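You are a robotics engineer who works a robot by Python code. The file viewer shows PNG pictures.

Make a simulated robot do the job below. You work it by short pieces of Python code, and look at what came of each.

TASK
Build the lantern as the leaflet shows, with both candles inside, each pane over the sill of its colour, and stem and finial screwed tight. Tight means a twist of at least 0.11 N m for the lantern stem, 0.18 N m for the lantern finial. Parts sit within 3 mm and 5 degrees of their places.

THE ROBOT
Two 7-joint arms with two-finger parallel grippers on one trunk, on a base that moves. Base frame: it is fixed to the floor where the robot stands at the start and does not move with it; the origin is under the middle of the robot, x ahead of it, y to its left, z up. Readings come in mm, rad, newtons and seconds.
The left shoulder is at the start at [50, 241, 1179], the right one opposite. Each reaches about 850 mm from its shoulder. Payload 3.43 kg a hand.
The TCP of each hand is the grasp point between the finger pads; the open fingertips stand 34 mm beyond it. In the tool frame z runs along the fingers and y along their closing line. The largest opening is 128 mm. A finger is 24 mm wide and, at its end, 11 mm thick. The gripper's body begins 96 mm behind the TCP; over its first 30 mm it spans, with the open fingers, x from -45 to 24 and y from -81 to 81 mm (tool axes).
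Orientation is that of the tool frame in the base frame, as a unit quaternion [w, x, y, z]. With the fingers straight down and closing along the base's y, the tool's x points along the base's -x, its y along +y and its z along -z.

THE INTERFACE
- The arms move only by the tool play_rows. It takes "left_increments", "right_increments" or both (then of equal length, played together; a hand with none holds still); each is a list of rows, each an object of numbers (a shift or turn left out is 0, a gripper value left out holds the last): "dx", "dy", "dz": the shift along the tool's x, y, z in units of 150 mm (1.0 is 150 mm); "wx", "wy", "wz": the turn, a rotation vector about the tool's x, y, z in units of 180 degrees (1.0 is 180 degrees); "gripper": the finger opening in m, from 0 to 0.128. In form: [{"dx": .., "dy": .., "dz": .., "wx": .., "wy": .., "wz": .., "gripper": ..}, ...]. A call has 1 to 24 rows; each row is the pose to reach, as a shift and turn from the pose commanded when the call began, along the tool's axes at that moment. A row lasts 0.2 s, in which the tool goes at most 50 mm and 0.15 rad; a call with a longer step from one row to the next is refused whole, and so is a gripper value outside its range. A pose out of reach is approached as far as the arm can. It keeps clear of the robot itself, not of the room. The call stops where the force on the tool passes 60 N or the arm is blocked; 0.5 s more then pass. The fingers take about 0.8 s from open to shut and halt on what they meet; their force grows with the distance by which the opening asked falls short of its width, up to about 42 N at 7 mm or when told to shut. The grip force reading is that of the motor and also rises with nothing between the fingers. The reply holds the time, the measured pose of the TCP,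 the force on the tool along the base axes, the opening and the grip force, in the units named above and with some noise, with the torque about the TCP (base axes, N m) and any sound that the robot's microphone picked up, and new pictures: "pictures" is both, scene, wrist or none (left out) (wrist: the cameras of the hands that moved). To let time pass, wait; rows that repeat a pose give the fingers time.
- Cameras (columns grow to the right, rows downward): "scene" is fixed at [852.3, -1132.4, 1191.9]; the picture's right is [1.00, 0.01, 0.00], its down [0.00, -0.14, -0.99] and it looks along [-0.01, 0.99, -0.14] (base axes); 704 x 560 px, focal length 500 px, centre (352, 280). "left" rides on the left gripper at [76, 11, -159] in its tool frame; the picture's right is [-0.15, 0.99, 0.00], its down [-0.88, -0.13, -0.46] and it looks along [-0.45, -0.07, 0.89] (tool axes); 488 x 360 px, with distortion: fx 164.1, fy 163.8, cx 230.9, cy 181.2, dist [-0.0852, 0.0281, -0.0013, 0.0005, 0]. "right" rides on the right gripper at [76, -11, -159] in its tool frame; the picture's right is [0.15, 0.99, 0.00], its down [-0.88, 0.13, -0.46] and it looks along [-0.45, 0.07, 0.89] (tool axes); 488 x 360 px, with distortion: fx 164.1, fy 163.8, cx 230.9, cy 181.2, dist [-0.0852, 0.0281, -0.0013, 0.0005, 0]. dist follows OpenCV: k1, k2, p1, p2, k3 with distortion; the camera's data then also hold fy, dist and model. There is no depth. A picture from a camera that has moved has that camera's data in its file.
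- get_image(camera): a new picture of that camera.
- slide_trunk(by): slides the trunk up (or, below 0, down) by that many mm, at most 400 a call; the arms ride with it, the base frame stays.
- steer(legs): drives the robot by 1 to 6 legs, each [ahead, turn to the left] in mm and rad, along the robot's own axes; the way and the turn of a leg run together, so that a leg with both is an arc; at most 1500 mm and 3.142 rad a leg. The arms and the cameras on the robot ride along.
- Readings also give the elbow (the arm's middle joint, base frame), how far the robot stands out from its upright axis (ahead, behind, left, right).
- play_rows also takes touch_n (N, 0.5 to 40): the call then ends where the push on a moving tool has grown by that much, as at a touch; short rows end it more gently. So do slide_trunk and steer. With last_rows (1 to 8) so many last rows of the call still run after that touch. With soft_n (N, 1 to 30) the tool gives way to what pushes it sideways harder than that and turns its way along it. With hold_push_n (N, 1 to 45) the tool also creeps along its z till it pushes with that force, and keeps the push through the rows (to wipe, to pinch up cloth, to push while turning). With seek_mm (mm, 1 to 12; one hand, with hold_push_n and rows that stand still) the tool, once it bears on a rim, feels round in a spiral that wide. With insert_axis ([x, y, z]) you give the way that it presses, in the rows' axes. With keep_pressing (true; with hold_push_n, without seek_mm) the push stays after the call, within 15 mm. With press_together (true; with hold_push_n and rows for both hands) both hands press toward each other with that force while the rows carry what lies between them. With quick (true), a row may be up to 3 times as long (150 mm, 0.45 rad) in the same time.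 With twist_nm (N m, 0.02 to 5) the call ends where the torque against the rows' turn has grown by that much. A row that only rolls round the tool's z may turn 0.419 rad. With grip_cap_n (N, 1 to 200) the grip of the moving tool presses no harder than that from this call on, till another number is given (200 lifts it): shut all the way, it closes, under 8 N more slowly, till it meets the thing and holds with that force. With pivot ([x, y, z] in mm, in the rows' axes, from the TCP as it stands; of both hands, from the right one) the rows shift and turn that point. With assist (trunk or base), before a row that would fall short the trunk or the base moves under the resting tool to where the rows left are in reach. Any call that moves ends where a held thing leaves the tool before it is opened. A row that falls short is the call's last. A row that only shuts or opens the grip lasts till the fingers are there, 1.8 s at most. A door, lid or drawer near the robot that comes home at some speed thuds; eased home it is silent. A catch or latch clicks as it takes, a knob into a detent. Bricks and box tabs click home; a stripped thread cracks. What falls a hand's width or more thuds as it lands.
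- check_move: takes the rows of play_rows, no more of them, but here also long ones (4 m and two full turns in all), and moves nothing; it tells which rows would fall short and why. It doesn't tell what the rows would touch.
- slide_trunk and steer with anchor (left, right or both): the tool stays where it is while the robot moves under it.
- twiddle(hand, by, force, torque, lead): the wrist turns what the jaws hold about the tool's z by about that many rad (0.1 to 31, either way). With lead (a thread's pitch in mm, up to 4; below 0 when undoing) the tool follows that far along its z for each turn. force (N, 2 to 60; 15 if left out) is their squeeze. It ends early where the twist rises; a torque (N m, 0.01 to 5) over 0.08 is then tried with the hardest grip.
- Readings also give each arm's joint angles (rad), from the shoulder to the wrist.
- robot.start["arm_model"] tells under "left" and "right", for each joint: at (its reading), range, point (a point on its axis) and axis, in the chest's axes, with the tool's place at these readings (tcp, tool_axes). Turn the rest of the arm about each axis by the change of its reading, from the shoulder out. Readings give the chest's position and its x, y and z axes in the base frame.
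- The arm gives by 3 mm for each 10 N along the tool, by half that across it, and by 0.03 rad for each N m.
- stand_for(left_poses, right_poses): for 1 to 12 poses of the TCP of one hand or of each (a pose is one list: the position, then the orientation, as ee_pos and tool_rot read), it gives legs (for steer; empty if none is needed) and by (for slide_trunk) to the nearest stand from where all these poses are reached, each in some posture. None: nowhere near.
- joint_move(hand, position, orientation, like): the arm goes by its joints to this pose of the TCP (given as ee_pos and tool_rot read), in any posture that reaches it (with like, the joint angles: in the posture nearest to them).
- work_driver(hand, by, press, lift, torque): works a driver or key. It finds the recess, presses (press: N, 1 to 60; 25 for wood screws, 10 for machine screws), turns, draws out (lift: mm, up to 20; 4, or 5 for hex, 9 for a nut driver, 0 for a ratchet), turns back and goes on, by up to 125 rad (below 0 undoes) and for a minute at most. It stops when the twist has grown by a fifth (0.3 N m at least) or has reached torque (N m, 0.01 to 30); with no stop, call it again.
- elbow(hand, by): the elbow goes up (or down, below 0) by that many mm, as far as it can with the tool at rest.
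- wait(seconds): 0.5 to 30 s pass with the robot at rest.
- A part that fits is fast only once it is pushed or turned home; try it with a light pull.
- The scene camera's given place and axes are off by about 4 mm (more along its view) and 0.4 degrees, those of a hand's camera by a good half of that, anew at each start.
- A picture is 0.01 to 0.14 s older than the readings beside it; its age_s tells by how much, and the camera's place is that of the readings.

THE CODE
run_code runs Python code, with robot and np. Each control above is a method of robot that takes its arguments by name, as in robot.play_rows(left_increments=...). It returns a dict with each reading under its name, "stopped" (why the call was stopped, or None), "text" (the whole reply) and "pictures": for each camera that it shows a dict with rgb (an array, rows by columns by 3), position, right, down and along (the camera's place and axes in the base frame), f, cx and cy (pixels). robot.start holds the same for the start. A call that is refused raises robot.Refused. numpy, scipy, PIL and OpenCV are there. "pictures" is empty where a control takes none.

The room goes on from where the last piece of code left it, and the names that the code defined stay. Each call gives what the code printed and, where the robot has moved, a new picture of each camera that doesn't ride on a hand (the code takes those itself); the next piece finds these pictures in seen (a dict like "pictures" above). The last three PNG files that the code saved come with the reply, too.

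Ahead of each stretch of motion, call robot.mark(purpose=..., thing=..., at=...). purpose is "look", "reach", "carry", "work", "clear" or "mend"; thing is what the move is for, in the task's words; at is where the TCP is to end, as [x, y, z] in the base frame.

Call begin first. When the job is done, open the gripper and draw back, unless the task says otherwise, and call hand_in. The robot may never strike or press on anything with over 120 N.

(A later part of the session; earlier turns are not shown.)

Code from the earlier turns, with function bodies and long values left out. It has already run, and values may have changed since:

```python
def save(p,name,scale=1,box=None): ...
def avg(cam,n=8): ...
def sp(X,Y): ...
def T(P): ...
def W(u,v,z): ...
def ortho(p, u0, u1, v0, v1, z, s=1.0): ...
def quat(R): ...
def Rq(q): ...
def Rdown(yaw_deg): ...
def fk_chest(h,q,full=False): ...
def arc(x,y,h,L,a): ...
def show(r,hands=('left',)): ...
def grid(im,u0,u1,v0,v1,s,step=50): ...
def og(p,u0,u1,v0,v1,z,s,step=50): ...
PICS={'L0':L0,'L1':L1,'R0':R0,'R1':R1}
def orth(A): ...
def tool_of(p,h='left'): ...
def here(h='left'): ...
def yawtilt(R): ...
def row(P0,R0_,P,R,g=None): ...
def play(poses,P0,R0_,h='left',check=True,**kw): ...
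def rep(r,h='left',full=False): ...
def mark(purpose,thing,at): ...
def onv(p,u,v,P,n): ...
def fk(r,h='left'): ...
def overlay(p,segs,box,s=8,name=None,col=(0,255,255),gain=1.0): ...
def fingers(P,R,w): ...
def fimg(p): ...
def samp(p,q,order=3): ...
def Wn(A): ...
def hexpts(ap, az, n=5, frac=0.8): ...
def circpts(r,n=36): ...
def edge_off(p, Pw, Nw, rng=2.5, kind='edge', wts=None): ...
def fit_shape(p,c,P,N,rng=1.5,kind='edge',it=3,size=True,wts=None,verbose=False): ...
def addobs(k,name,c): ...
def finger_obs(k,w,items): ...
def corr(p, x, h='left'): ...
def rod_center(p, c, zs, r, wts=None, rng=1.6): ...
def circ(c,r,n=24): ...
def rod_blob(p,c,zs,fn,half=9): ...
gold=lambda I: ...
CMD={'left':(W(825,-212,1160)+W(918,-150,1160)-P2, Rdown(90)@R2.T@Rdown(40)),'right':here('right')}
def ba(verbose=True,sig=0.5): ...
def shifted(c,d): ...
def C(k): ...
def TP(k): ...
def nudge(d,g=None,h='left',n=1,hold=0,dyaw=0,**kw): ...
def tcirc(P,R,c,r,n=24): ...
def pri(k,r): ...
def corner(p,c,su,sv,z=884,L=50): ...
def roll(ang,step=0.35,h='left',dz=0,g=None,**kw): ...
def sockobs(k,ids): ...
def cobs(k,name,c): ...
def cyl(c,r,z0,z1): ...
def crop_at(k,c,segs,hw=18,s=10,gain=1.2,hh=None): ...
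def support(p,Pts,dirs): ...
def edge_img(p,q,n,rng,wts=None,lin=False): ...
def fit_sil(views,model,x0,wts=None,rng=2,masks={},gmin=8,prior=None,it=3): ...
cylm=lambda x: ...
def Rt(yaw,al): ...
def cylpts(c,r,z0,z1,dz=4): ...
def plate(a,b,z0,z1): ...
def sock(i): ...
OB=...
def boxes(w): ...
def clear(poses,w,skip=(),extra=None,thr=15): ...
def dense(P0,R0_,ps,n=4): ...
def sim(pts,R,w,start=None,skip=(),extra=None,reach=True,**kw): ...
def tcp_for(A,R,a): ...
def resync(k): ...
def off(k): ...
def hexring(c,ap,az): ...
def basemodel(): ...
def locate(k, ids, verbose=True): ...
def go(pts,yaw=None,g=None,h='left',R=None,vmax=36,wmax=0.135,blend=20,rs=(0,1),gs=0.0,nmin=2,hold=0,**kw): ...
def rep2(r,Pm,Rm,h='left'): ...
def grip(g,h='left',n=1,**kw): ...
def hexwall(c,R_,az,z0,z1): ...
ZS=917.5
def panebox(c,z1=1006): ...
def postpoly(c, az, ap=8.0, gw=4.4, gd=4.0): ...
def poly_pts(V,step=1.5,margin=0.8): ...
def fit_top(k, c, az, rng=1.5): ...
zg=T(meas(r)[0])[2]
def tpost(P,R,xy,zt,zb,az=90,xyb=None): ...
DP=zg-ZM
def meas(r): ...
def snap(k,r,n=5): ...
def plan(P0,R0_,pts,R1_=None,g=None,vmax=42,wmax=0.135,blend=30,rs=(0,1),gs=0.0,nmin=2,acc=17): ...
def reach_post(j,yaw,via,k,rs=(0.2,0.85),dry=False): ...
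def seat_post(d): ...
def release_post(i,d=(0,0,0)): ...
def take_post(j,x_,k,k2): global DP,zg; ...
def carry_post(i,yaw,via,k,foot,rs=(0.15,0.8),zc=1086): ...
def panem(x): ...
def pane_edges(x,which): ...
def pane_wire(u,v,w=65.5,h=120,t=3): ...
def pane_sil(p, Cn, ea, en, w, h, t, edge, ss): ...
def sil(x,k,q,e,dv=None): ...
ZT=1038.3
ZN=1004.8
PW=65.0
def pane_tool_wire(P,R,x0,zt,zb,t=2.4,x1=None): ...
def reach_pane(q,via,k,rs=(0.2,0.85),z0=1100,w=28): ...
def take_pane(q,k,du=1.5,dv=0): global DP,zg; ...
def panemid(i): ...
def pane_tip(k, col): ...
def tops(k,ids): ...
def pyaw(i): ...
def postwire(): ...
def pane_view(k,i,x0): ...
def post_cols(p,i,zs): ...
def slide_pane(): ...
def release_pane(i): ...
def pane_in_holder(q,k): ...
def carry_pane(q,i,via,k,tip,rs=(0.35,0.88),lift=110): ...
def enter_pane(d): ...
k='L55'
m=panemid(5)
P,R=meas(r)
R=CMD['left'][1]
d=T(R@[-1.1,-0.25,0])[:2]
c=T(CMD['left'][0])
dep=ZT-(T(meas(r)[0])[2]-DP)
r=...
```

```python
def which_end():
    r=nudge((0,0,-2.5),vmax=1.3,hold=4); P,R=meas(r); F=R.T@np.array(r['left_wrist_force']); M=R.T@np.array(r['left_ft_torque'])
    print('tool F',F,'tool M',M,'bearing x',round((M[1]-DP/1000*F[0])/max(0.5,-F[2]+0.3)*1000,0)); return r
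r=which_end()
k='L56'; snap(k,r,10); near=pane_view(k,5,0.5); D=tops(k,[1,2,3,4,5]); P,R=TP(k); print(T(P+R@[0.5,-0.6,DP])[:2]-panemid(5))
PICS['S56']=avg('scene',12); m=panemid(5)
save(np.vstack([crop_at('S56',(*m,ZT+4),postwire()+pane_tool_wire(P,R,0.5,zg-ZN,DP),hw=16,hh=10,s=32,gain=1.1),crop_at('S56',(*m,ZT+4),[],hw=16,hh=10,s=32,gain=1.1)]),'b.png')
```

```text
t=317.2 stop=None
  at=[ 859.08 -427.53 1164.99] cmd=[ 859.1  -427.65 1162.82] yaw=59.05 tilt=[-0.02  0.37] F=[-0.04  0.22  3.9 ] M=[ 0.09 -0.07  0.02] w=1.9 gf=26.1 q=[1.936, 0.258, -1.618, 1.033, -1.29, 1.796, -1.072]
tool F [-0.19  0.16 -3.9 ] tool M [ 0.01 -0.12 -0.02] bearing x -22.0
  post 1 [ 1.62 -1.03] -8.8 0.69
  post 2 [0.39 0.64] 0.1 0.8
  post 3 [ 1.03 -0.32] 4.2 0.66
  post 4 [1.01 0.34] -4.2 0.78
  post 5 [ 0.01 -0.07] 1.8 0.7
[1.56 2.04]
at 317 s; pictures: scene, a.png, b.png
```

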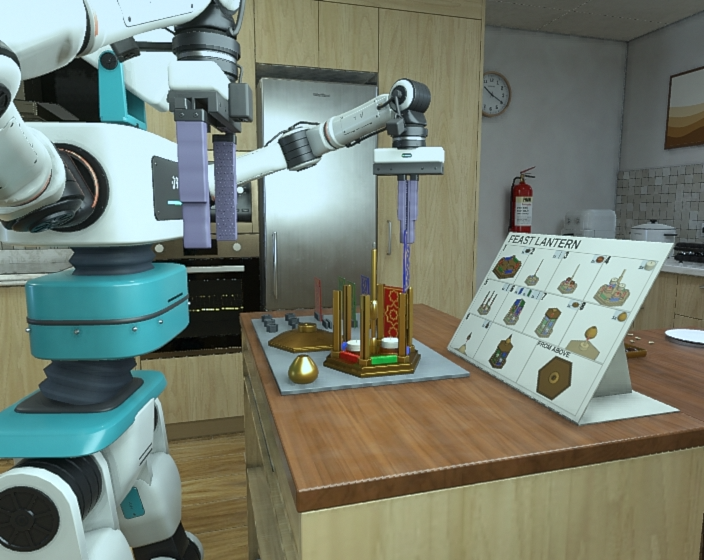

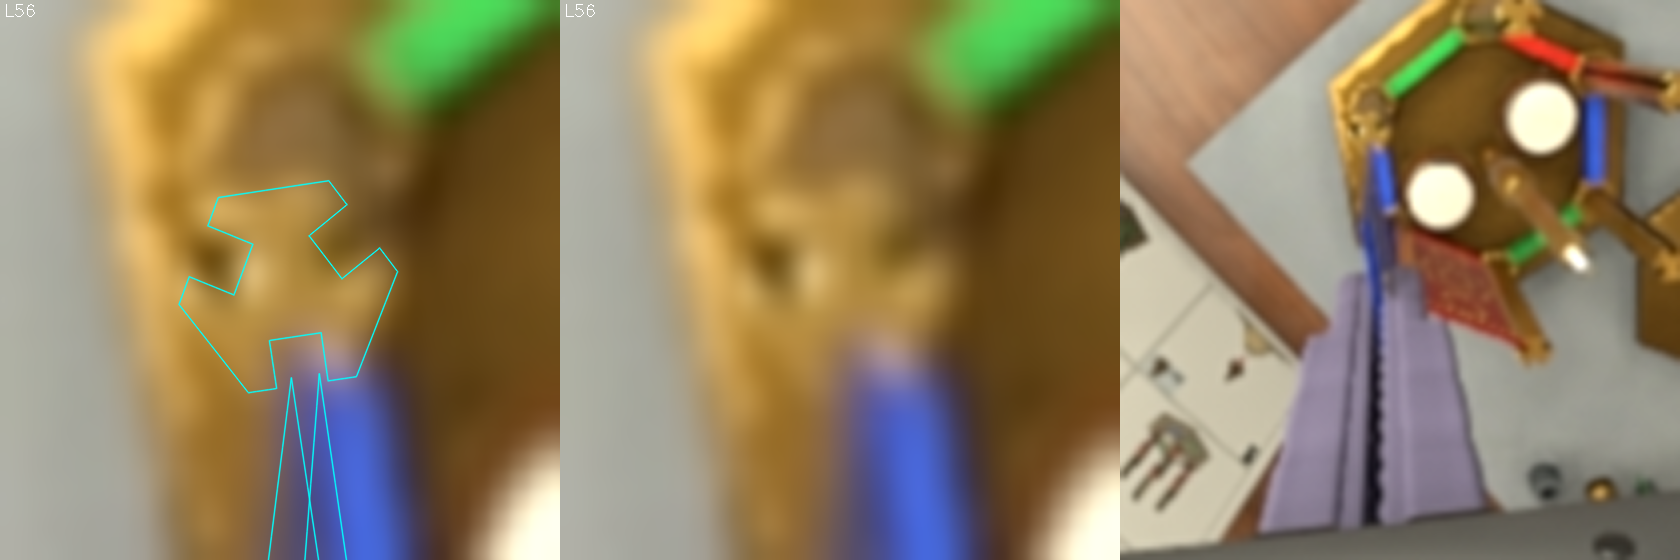

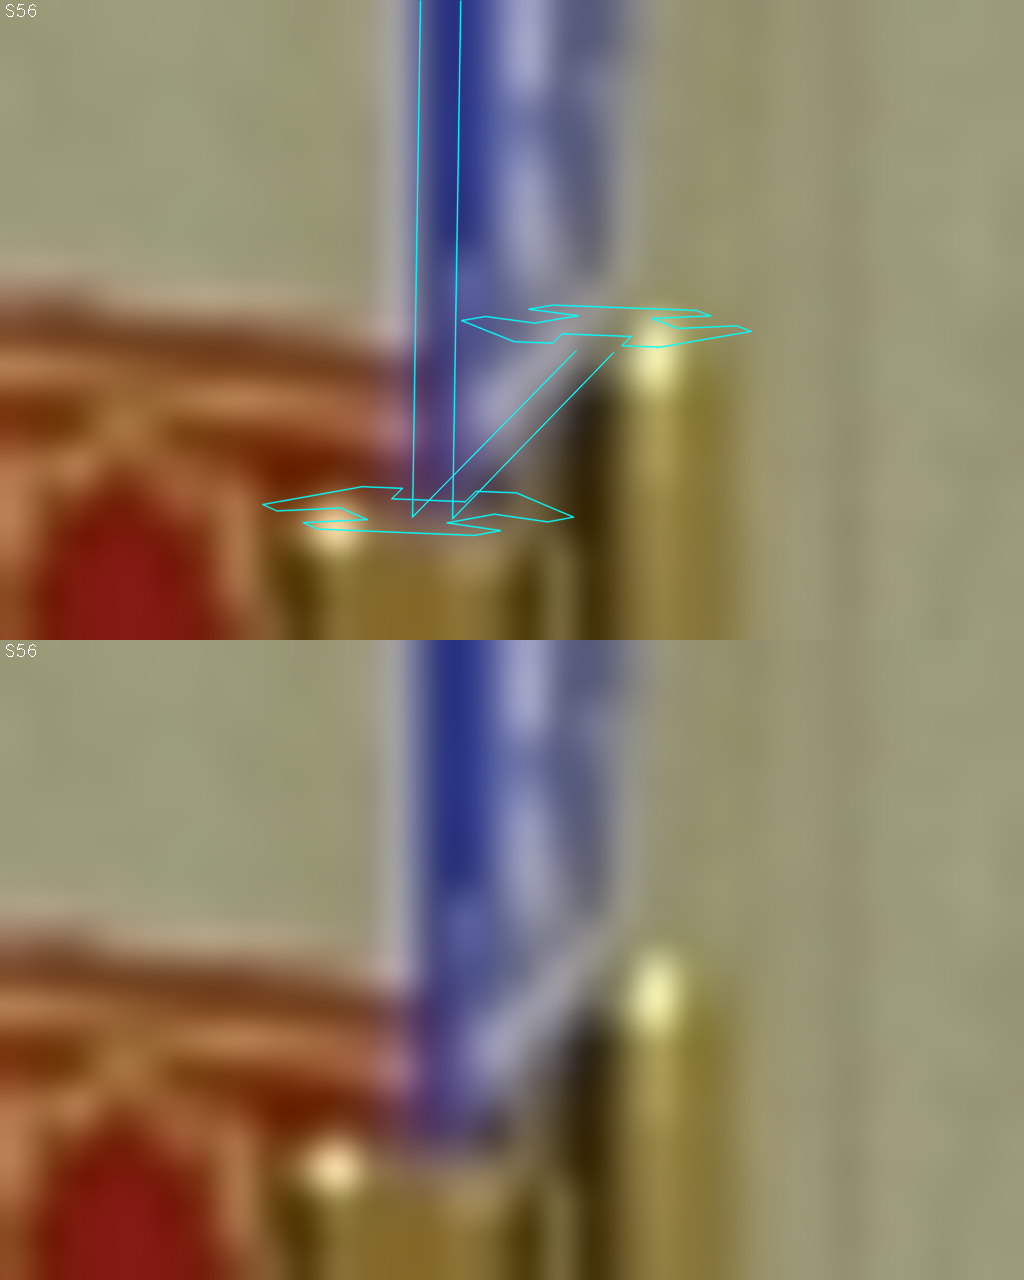

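```python
mark('mend','blue pane',(*panemid(5),ZS+DP))
c=T(CMD['left'][0])
r=go([[c[0],c[1],c[2]+4.5],[858.7,-428.05,c[2]+5.0]],vmax=3,blend=1)
snap('L57',r); P,R=TP('L57'); x0=0.7;y0=-0.6
print(T(P+R@[x0,y0,DP])[:2]-panemid(5), T(P+R@[x0,y0,DP])[2]); Pc,Rc=CMD['left']; print(T(Pc+Rc@[x0,y0,DP])[:2]-panemid(5))
pane_view('L57',5,x0)
PICS['S57']=avg('scene',6); save(crop_at('S57',(*panemid(5),ZT+4),postwire()+pane_tool_wire(P,R,x0,zg-ZN,DP),hw=28,hh=12,s=20,gain=1.1),'b.png')
```

```text
t=317.9 stop=None
  at=[ 858.64 -427.2  1166.91] cmd=[ 858.7  -428.05 1167.82] yaw=59.06 tilt=[-0.22  0.24] F=[ 0.43  0.39 -0.7 ] M=[0.05 0.   0.  ] w=1.9 gf=26.0 q=[1.937, 0.257, -1.614, 1.028, -1.286, 1.801, -1.075]
[0.57 1.9 ] 1038.7552512969735
[1.12 0.52]
at 318 s; pictures: scene, a.png, b.png
```

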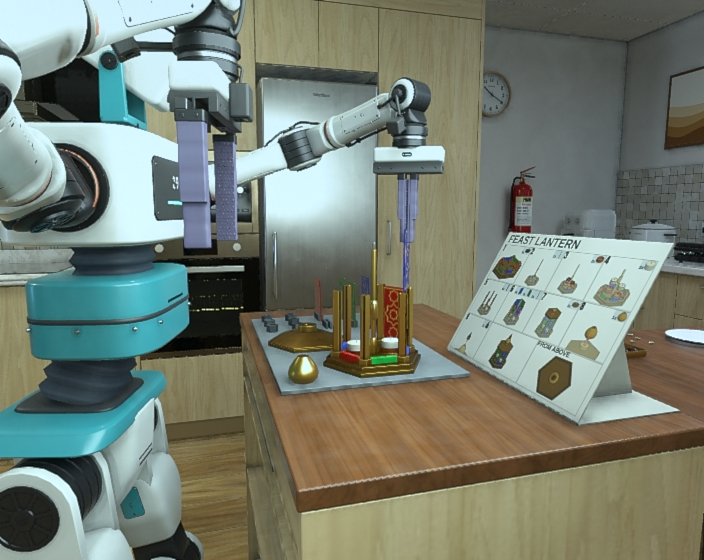

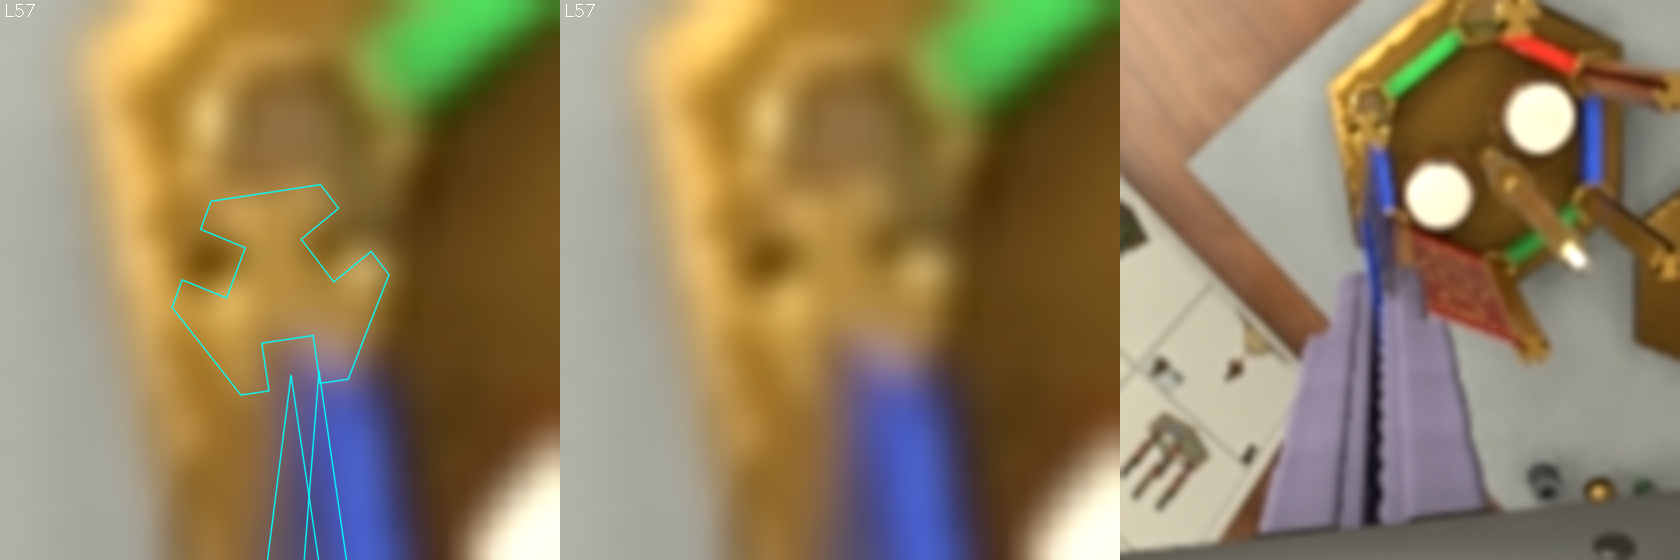

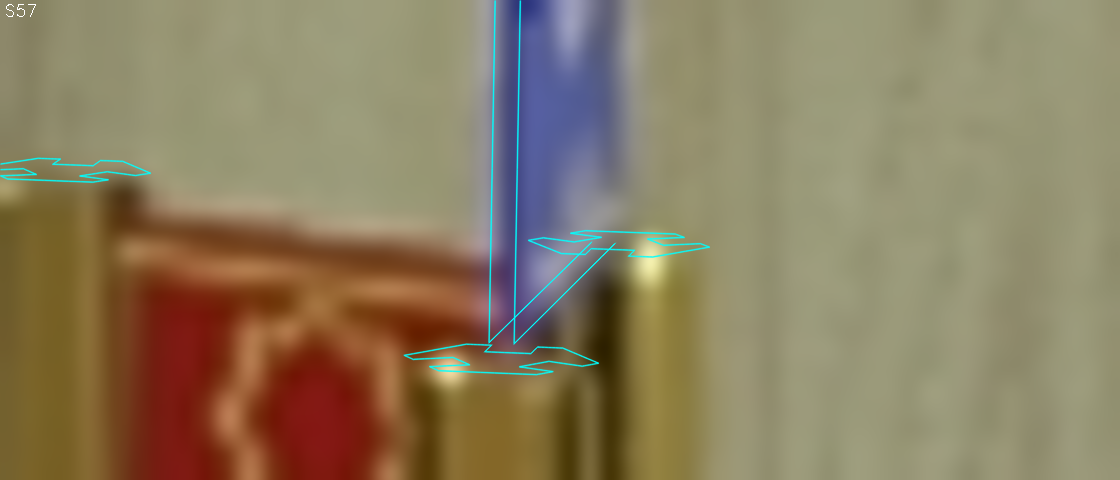

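```python
c=T(CMD['left'][0]); d=np.array([-0.4,-0.65])
r=go([c+[*d,0],c+[*d,-14]],vmax=2.0,blend=0.3,touch_n=2.5)
dep=ZT-(T(meas(r)[0])[2]-DP); print('below post tops',round(dep,1))
snap('L58',r); P,R=TP('L58')
print(T(P+R@[x0,y0,DP])[:2]-panemid(5), T(P+R@[x0,y0,DP])[2])
pane_view('L58',5,x0)
if dep>6:
    r,zb=slide_pane()
```

```text
t=319.9 stop=None
  at=[ 859.11 -429.04 1154.15] cmd=[ 858.3  -428.7  1153.82] yaw=59.19 tilt=[-0.22  0.22] F=[0.02 0.41 0.2 ] M=[ 0.01 -0.    0.  ] w=1.9 gf=26.0 q=[1.918, 0.265, -1.62, 1.052, -1.295, 1.778, -1.061]
below post tops 12.3
[1.03 0.03] 1026.0006188993823
t=325.2 stop=stopped in row 14 (left hand): the force on the tool changed by as much as was asked; the comma
  at=[ 857.84 -428.12 1045.33] cmd=[ 858.3  -428.7  1045.46] yaw=59.11 tilt=[-0.13  0.28] F=[-0.26  0.18  0.7 ] M=[0.01 0.01 0.01] w=1.9 gf=26.7 q=[1.751, 0.332, -1.677, 1.218, -1.395, 1.59, -0.991]
pane bottom 917.2
at 325 s; pictures: scene, a.png
```

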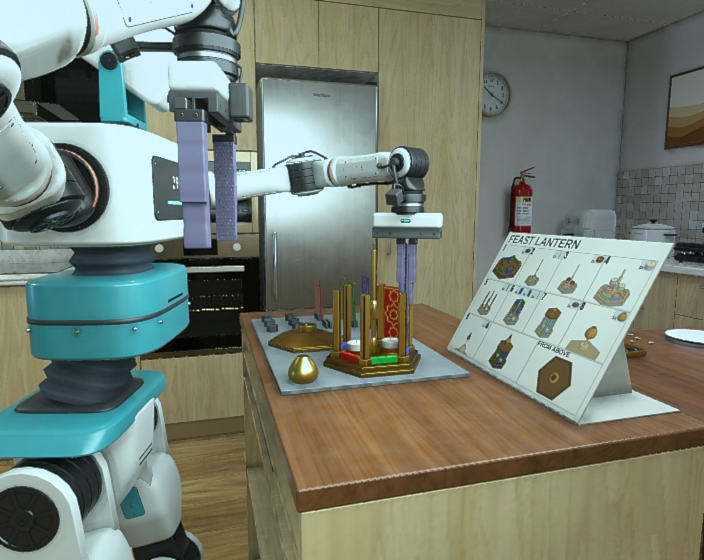

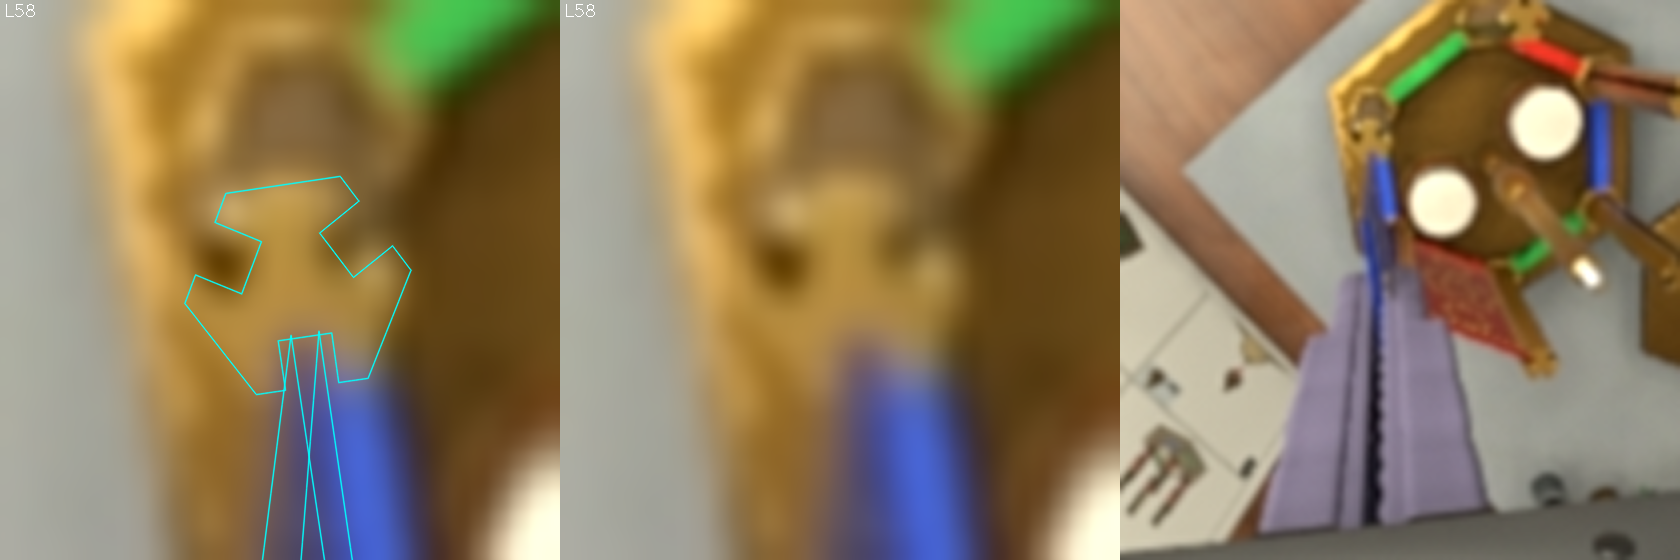

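```python
release_pane(5)
r=reach_pane('g0',[],'L59',w=16)
print(pane_in_holder('g0','L59'), off('L59'))
```

```text
t=326.2 stop=None
  at=[ 857.65 -428.13 1045.25] cmd=[ 858.3  -428.7  1045.46] yaw=59.11 tilt=[-0.14  0.28] F=[-0.75 -0.4  -0.8 ] M=[-0.03 -0.02  0.01] w=16.1 gf=0.1 q=[1.751, 0.332, -1.677, 1.22, -1.395, 1.59, -0.991]
15 rows every row is in reach {'stem': (13.6, 'body', 0), 'pane5': (7.9, 'tip1', 0), 'g0': (14.8, 'tip1', 59)}
t=329.6 stop=None
  at=[ 849.35  -63.73 1052.26] cmd=[ 851.2  -64.2 1052. ] yaw=90.10 tilt=[0.1  0.25] F=[-0.43 -0.39 -1.3 ] M=[-0.01 -0.01  0.  ] w=17.8 gf=0.1 q=[1.84, 1.241, -1.716, 1.552, -1.491, 1.684, -1.019]
[[-1.42  0.15]
 [ 2.49  0.02]] [ 1.85 -0.47 -0.26]
at 330 s; pictures: scene, a.png
```

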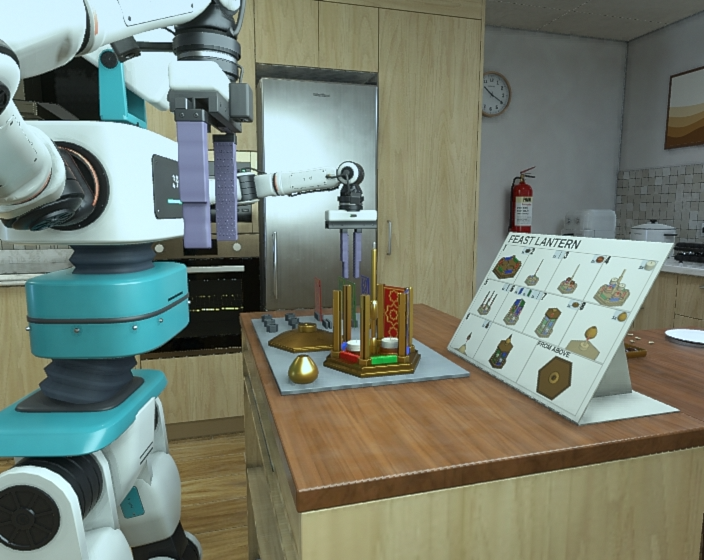

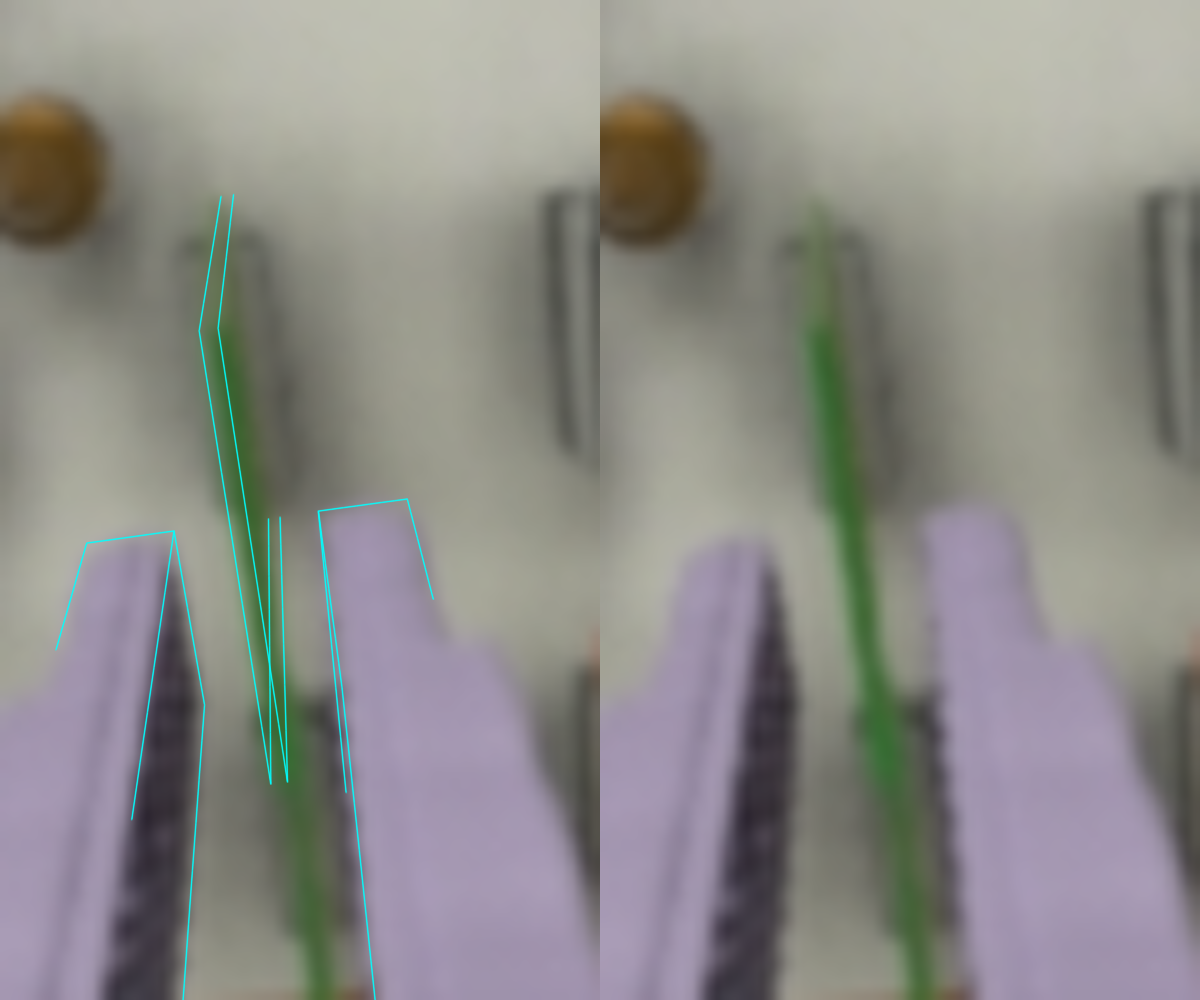

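```python
r=take_pane('g0','L59',du=1.8)
snap('L60',r); tip=pane_tip('L60','g'); print(tip,zg,DP)
P,R=TP('L60')
a=overlay(C('L60'),pane_tool_wire(P,R,tip[0]-PW/2,zg-ZN,DP),(205,105,265,205),10,gain=1.3); b=overlay(C('L60'),[],(205,105,265,205),10,gain=1.3); save(np.hstack([a,b]),'a.png')
print(panemid(4),pyaw(4),[ (i,sock(i)) for i in range(6)])
print(OB.keys())
```

```text
t=330.7 stop=None
  at=[ 853.88  -63.39 1014.25] cmd=[ 854.11  -64.48 1014.65] yaw=90.20 tilt=[0.01 0.33] F=[ 0.12  0.07 -0.3 ] M=[0.04 0.03 0.03] w=17.8 gf=0.1 q=[1.763, 1.241, -1.735, 1.548, -1.515, 1.592, -1.025]
t=331.9 stop=None
  at=[ 853.86  -63.4  1014.28] cmd=[ 854.11  -64.48 1014.65] yaw=90.19 tilt=[-0.    0.32] F=[ 0.14 -0.57  0.5 ] M=[-0.    0.02  0.  ] w=2.0 gf=25.8 q=[1.763, 1.241, -1.735, 1.548, -1.515, 1.592, -1.026]
(np.float64(33.40000000000022), np.float64(-0.7173197527498099), np.float64(0.04516872644032195)) 1014.2801605293009 126.78016052930093
[ 800.94 -461.  ] 179.02999999999997 [(0, array([ 877.03, -397.33])), (1, array([ 840.64, -331.75])), (2, array([ 765.65, -330.48])), (3, array([ 727.05, -394.79])), (4, array([ 763.45, -460.37])), (5, array([ 838.44, -461.64]))]
dict_keys(['stem', 'finial', 'holder', 'canA', 'canB', 'dome', 'roof', 'r1', 'g1', 'b1', 'sills', 'cupA', 'base', 'cupB', 'set5', 'set4', 'set0', 'set3', 'set1', 'set2', 'pane0', 'pane5'])
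at 332 s; pictures: scene, a.png
```

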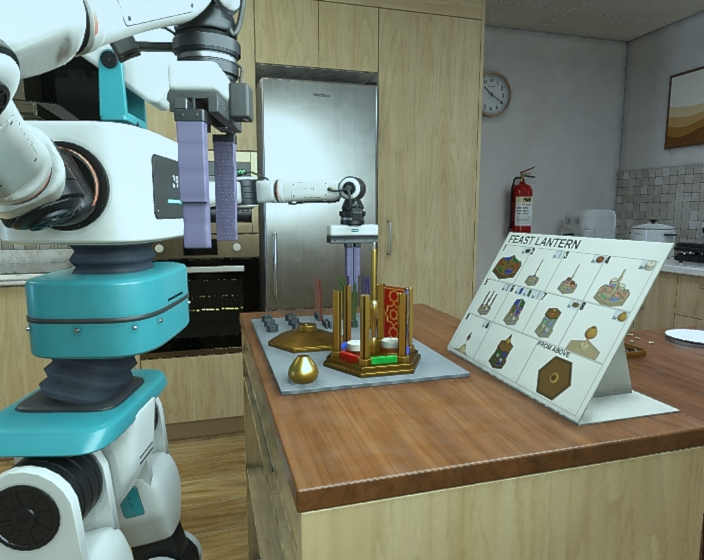

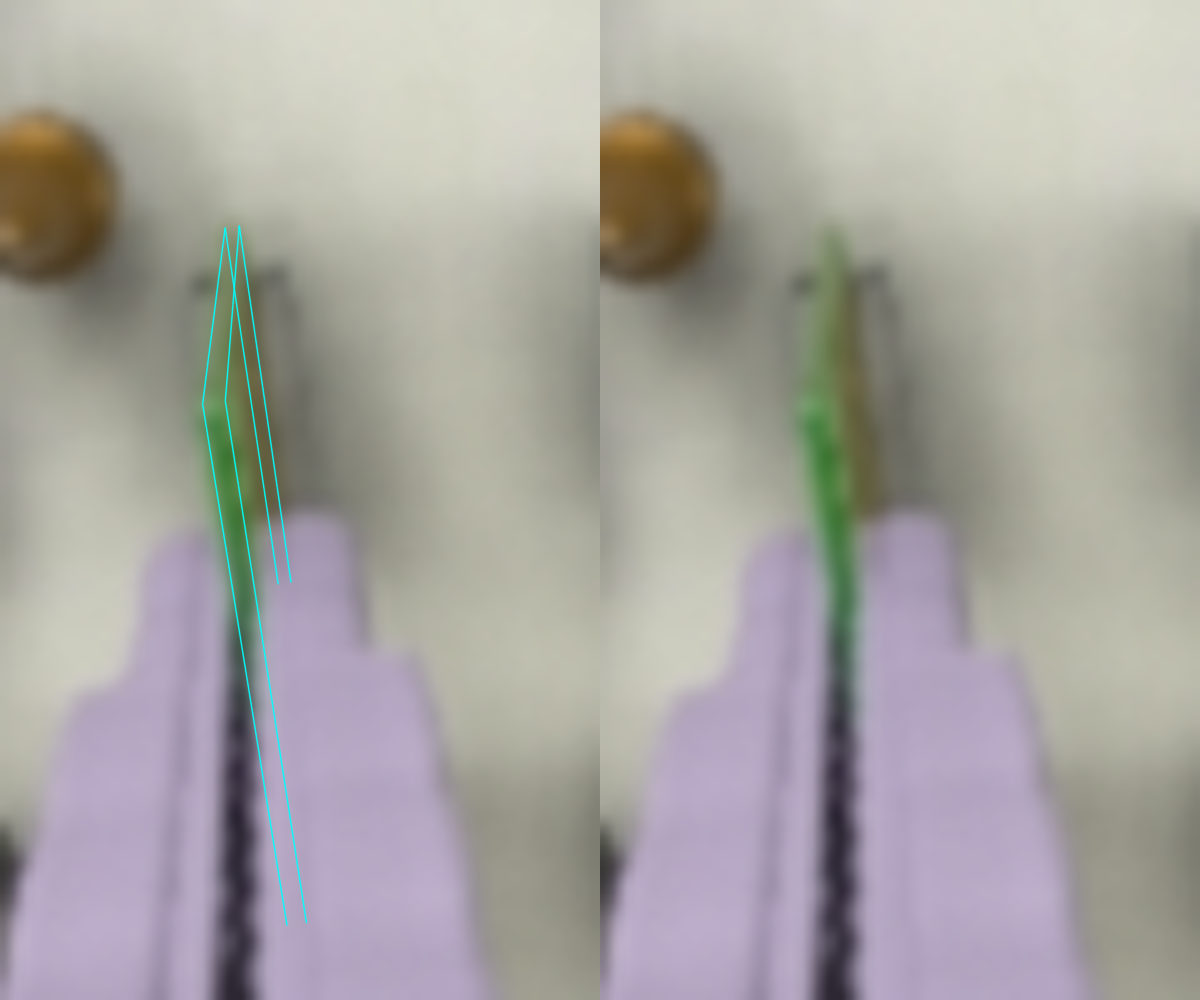

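```python
tipb=(tip[0]+0.6,tip[1])
e,D=carry_pane('g0',4,[(868,-300),(868,-455)],'L61',tipb,rs=(0.3,0.88))
print(D)
```

```text
21 rows every row is in reach {'set5': (2.8, 'pane', 83), 'set4': (2.8, 'pane', 83), 'pane5': (8.5, 'pane', 83)}
t=336.6 stop=None
  at=[ 799.78 -461.44 1168.6 ] cmd=[ 799.43 -461.48 1169.08] yaw=178.87 tilt=[-0.12  0.24] F=[-0.05  0.54 -0.1 ] M=[ 0.04  0.02 -0.03] w=2.0 gf=26.1 q=[2.023, 0.244, -1.686, 1.232, -1.154, 1.717, 1.213]
  post 0 [-0.9 -0.7] -2.5 0.75
  post 1 [-0.53 -0.28] 0.0 0.92
  post 2 [-0.16 -0.43] 0.0 0.79
  post 3 [-0.08 -0.25] 1.3 0.73
  post 5 [-0.36 -0.62] 2.6 0.74
near 5 pane foot by pose [0.08 0.78] by command [0.   0.22] median post shift [-0.36 -0.43]
{0: array([-0.9, -0.7]), 1: array([-0.53, -0.28]), 2: array([-0.16, -0.43]), 3: array([-0.08, -0.25]), 5: array([-0.36, -0.62])}
at 337 s; pictures: scene, a.png, b.png
```

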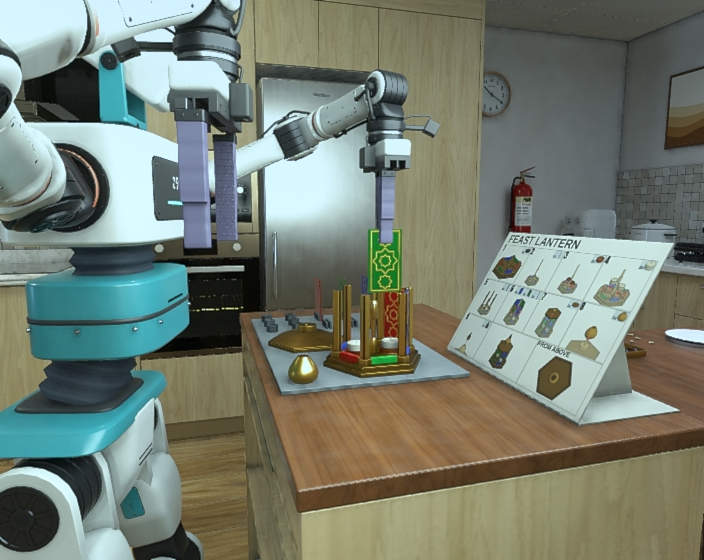

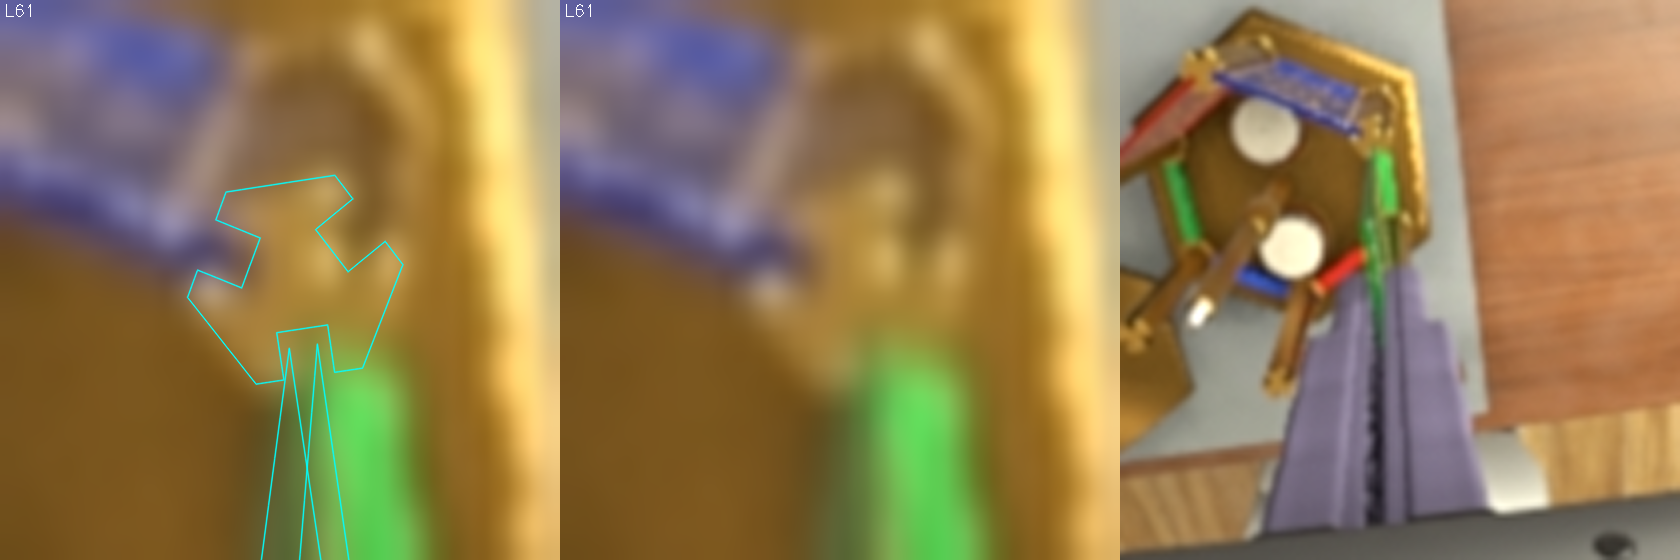

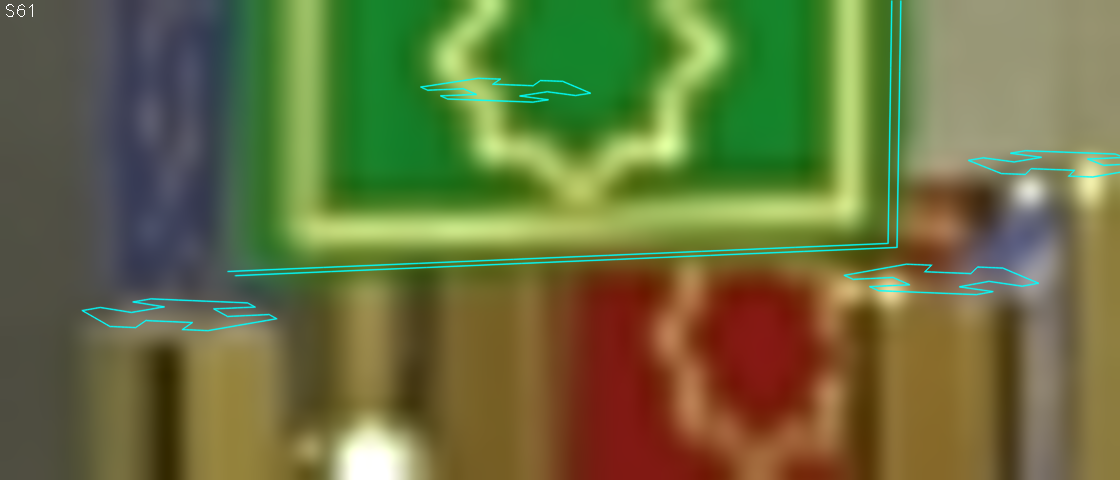

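```python
def enter_pane(d,z1=-1.5,z2=-16):
    c=T(CMD['left'][0]); r=go([c+[*d,z1],c+[*d,z2]],vmax=2.5,blend=0.7,touch_n=2.5)
    dep=ZT-(T(meas(r)[0])[2]-DP); print('below post tops',round(dep,1)); return r,dep
r,dep=enter_pane((-0.75,-0.95))
if dep>6: r,zb=slide_pane()
else:
    snap('L62',r); x0=tipb[0]-PW/2; y0=tipb[1]; P,R=TP('L62'); print(T(P+R@[x0,y0,DP])[:2]-panemid(4)); pane_view('L62',4,x0); tops('L62',[0,1,2,3,5])
    PICS['S62']=avg('scene',6); save(crop_at('S62',(*panemid(4),ZT+4),postwire()+pane_tool_wire(P,R,x0,zg-ZN,DP),hw=28,hh=12,s=20,gain=1.1),'b.png')
```

```text
t=337.9 stop=stopped in row 4 (left hand): the force on the tool changed by as much as was asked; the comman
  at=[ 798.89 -462.57 1164.02] cmd=[ 798.68 -462.43 1163.99] yaw=178.88 tilt=[-0.2   0.23] F=[ 0.11  0.7  -0.1 ] M=[ 0.01 -0.   -0.01] w=2.0 gf=25.7 q=[2.018, 0.244, -1.688, 1.243, -1.157, 1.71, 1.22]
below post tops 1.1
[-0.97 -0.39]
  post 0 [-0.55 -0.72] -2.5 0.74
  post 1 [-0.23 -0.42] -1.3 0.94
  post 2 [ 0.2  -0.27] 0.0 0.84
  post 3 [ 0.39 -0.88] 4.4 0.7
  post 5 [-0.19 -0.88] 2.4 0.75
at 338 s; pictures: scene, a.png, b.png
```

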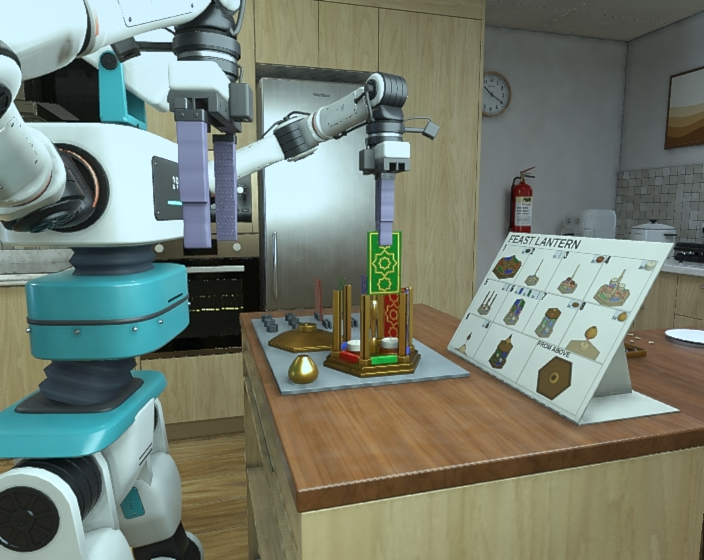

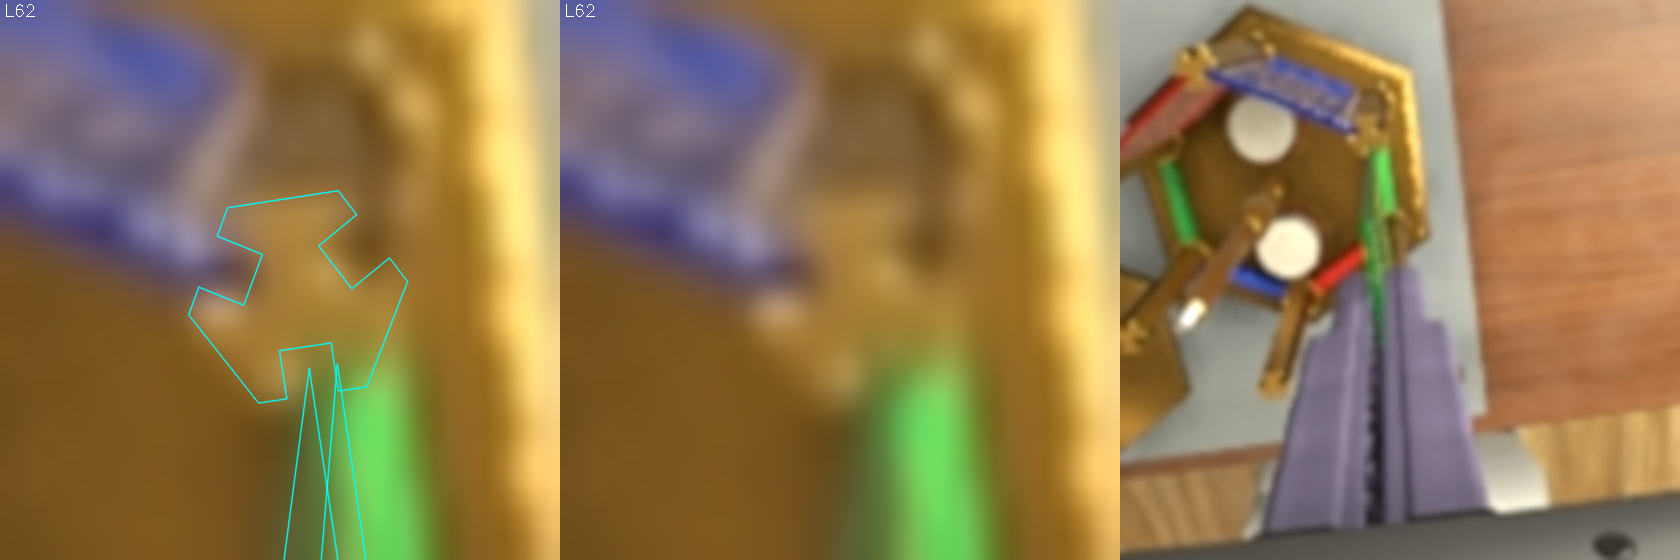

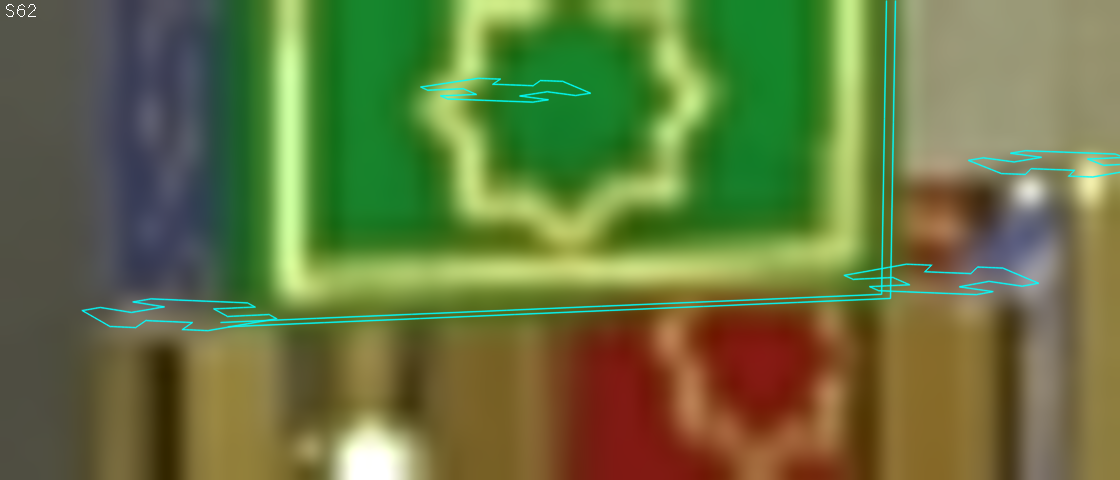

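```python
r0=robot.wait(seconds=0.5); F0=np.array(r0['left_wrist_force']); M0=np.array(r0['left_ft_torque']); print(T(F0),T(M0))
r=which_end()
snap('L63',r); P,R=TP('L63'); print(T(P+R@[x0,y0,DP])[:2]-panemid(4)); pane_view('L63',4,x0); tops('L63',[0,1,2,3,5])
PICS['S63']=avg('scene',6); save(crop_at('S63',(*panemid(4),ZT+4),postwire()+pane_tool_wire(P,R,x0,zg-ZN,DP),hw=28,hh=12,s=20,gain=1.1),'b.png')
```

```text
[ 0.2  -0.37  0.1 ] [ 0.01 -0.    0.01]
t=339.7 stop=None
  at=[ 798.86 -461.48 1161.54] cmd=[ 798.68 -462.43 1161.49] yaw=178.86 tilt=[-0.21  0.21] F=[-0.39  0.43 -0.2 ] M=[ 0.   -0.02  0.03] w=2.0 gf=26.1 q=[2.014, 0.248, -1.689, 1.25, -1.161, 1.705, 1.222]
tool F [-0.4  -0.42  0.2 ] tool M [ 0.    0.02 -0.03] bearing x 145.0
[-1.04  0.68]
  post 0 [-0.66  0.13] -1.0 0.75
  post 1 [-0.7  -0.02] -2.1 0.91
  post 2 [-0.15  0.31] -2.3 0.88
  post 3 [ 0.58 -0.24] 0.0 0.69
  post 5 [-0.48  0.11] 3.5 0.77
at 340 s; pictures: scene, a.png, b.png
```

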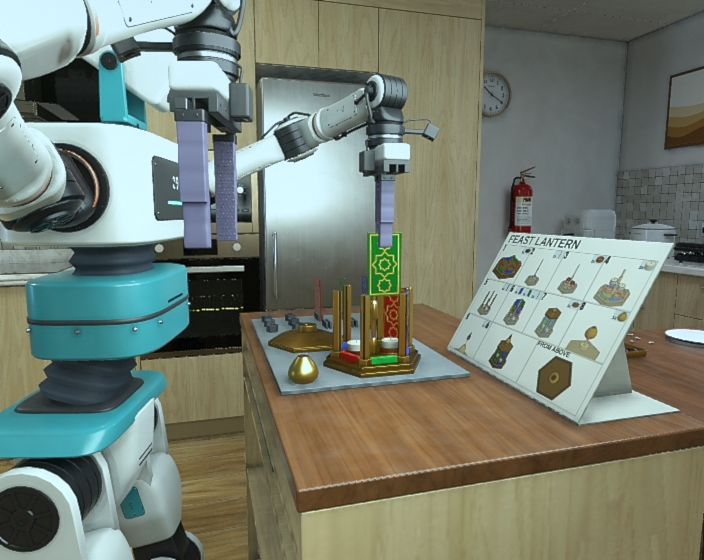

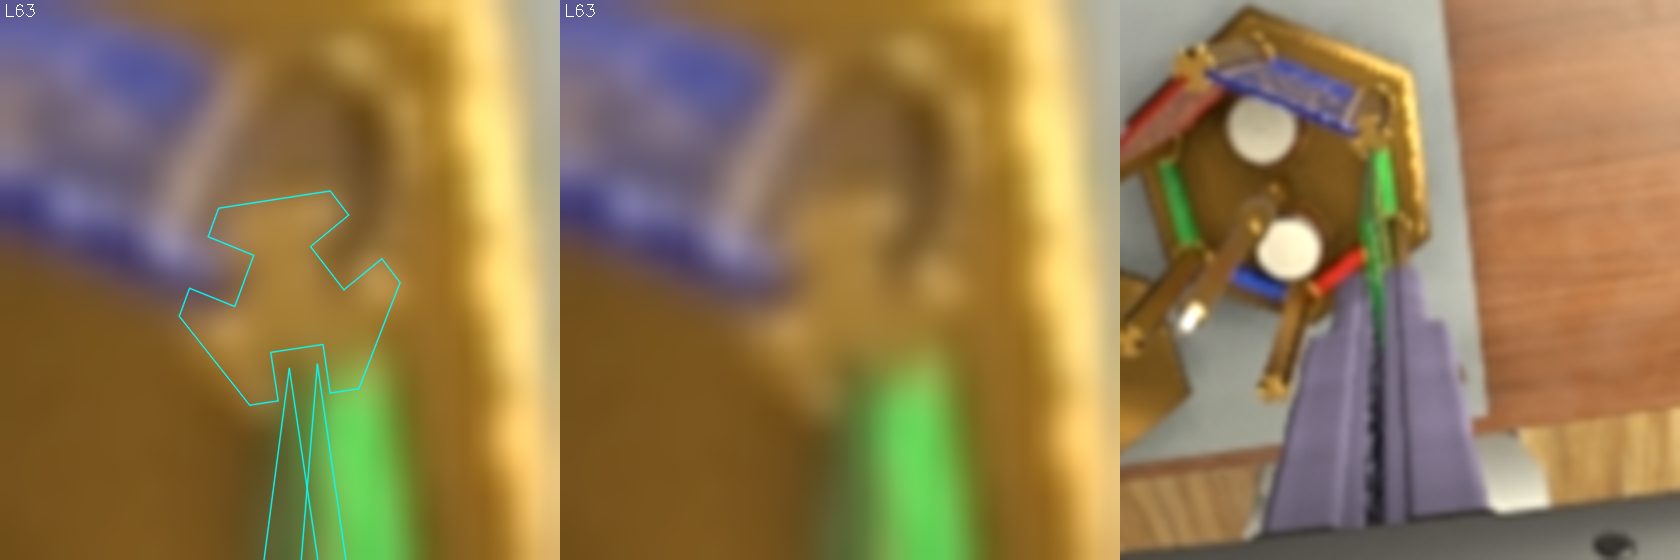

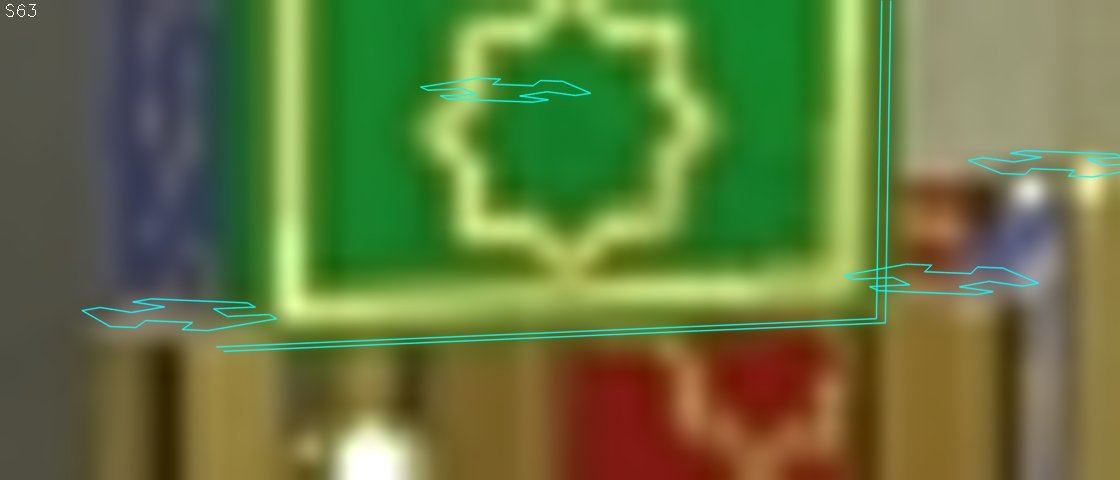

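```python
r,zb=slide_pane()
```

```text
t=345.4 stop=stopped in row 15 (left hand): the force on the tool changed by as much as was asked; the comma
  at=[ 798.42 -461.85 1045.12] cmd=[ 798.68 -462.43 1044.98] yaw=178.87 tilt=[-0.18  0.31] F=[0.22 1.08 0.7 ] M=[ 0.01 -0.    0.03] w=2.0 gf=26.3 q=[1.841, 0.295, -1.777, 1.41, -1.293, 1.496, 1.297]
pane bottom 918.3
at 345 s; pictures: scene
```

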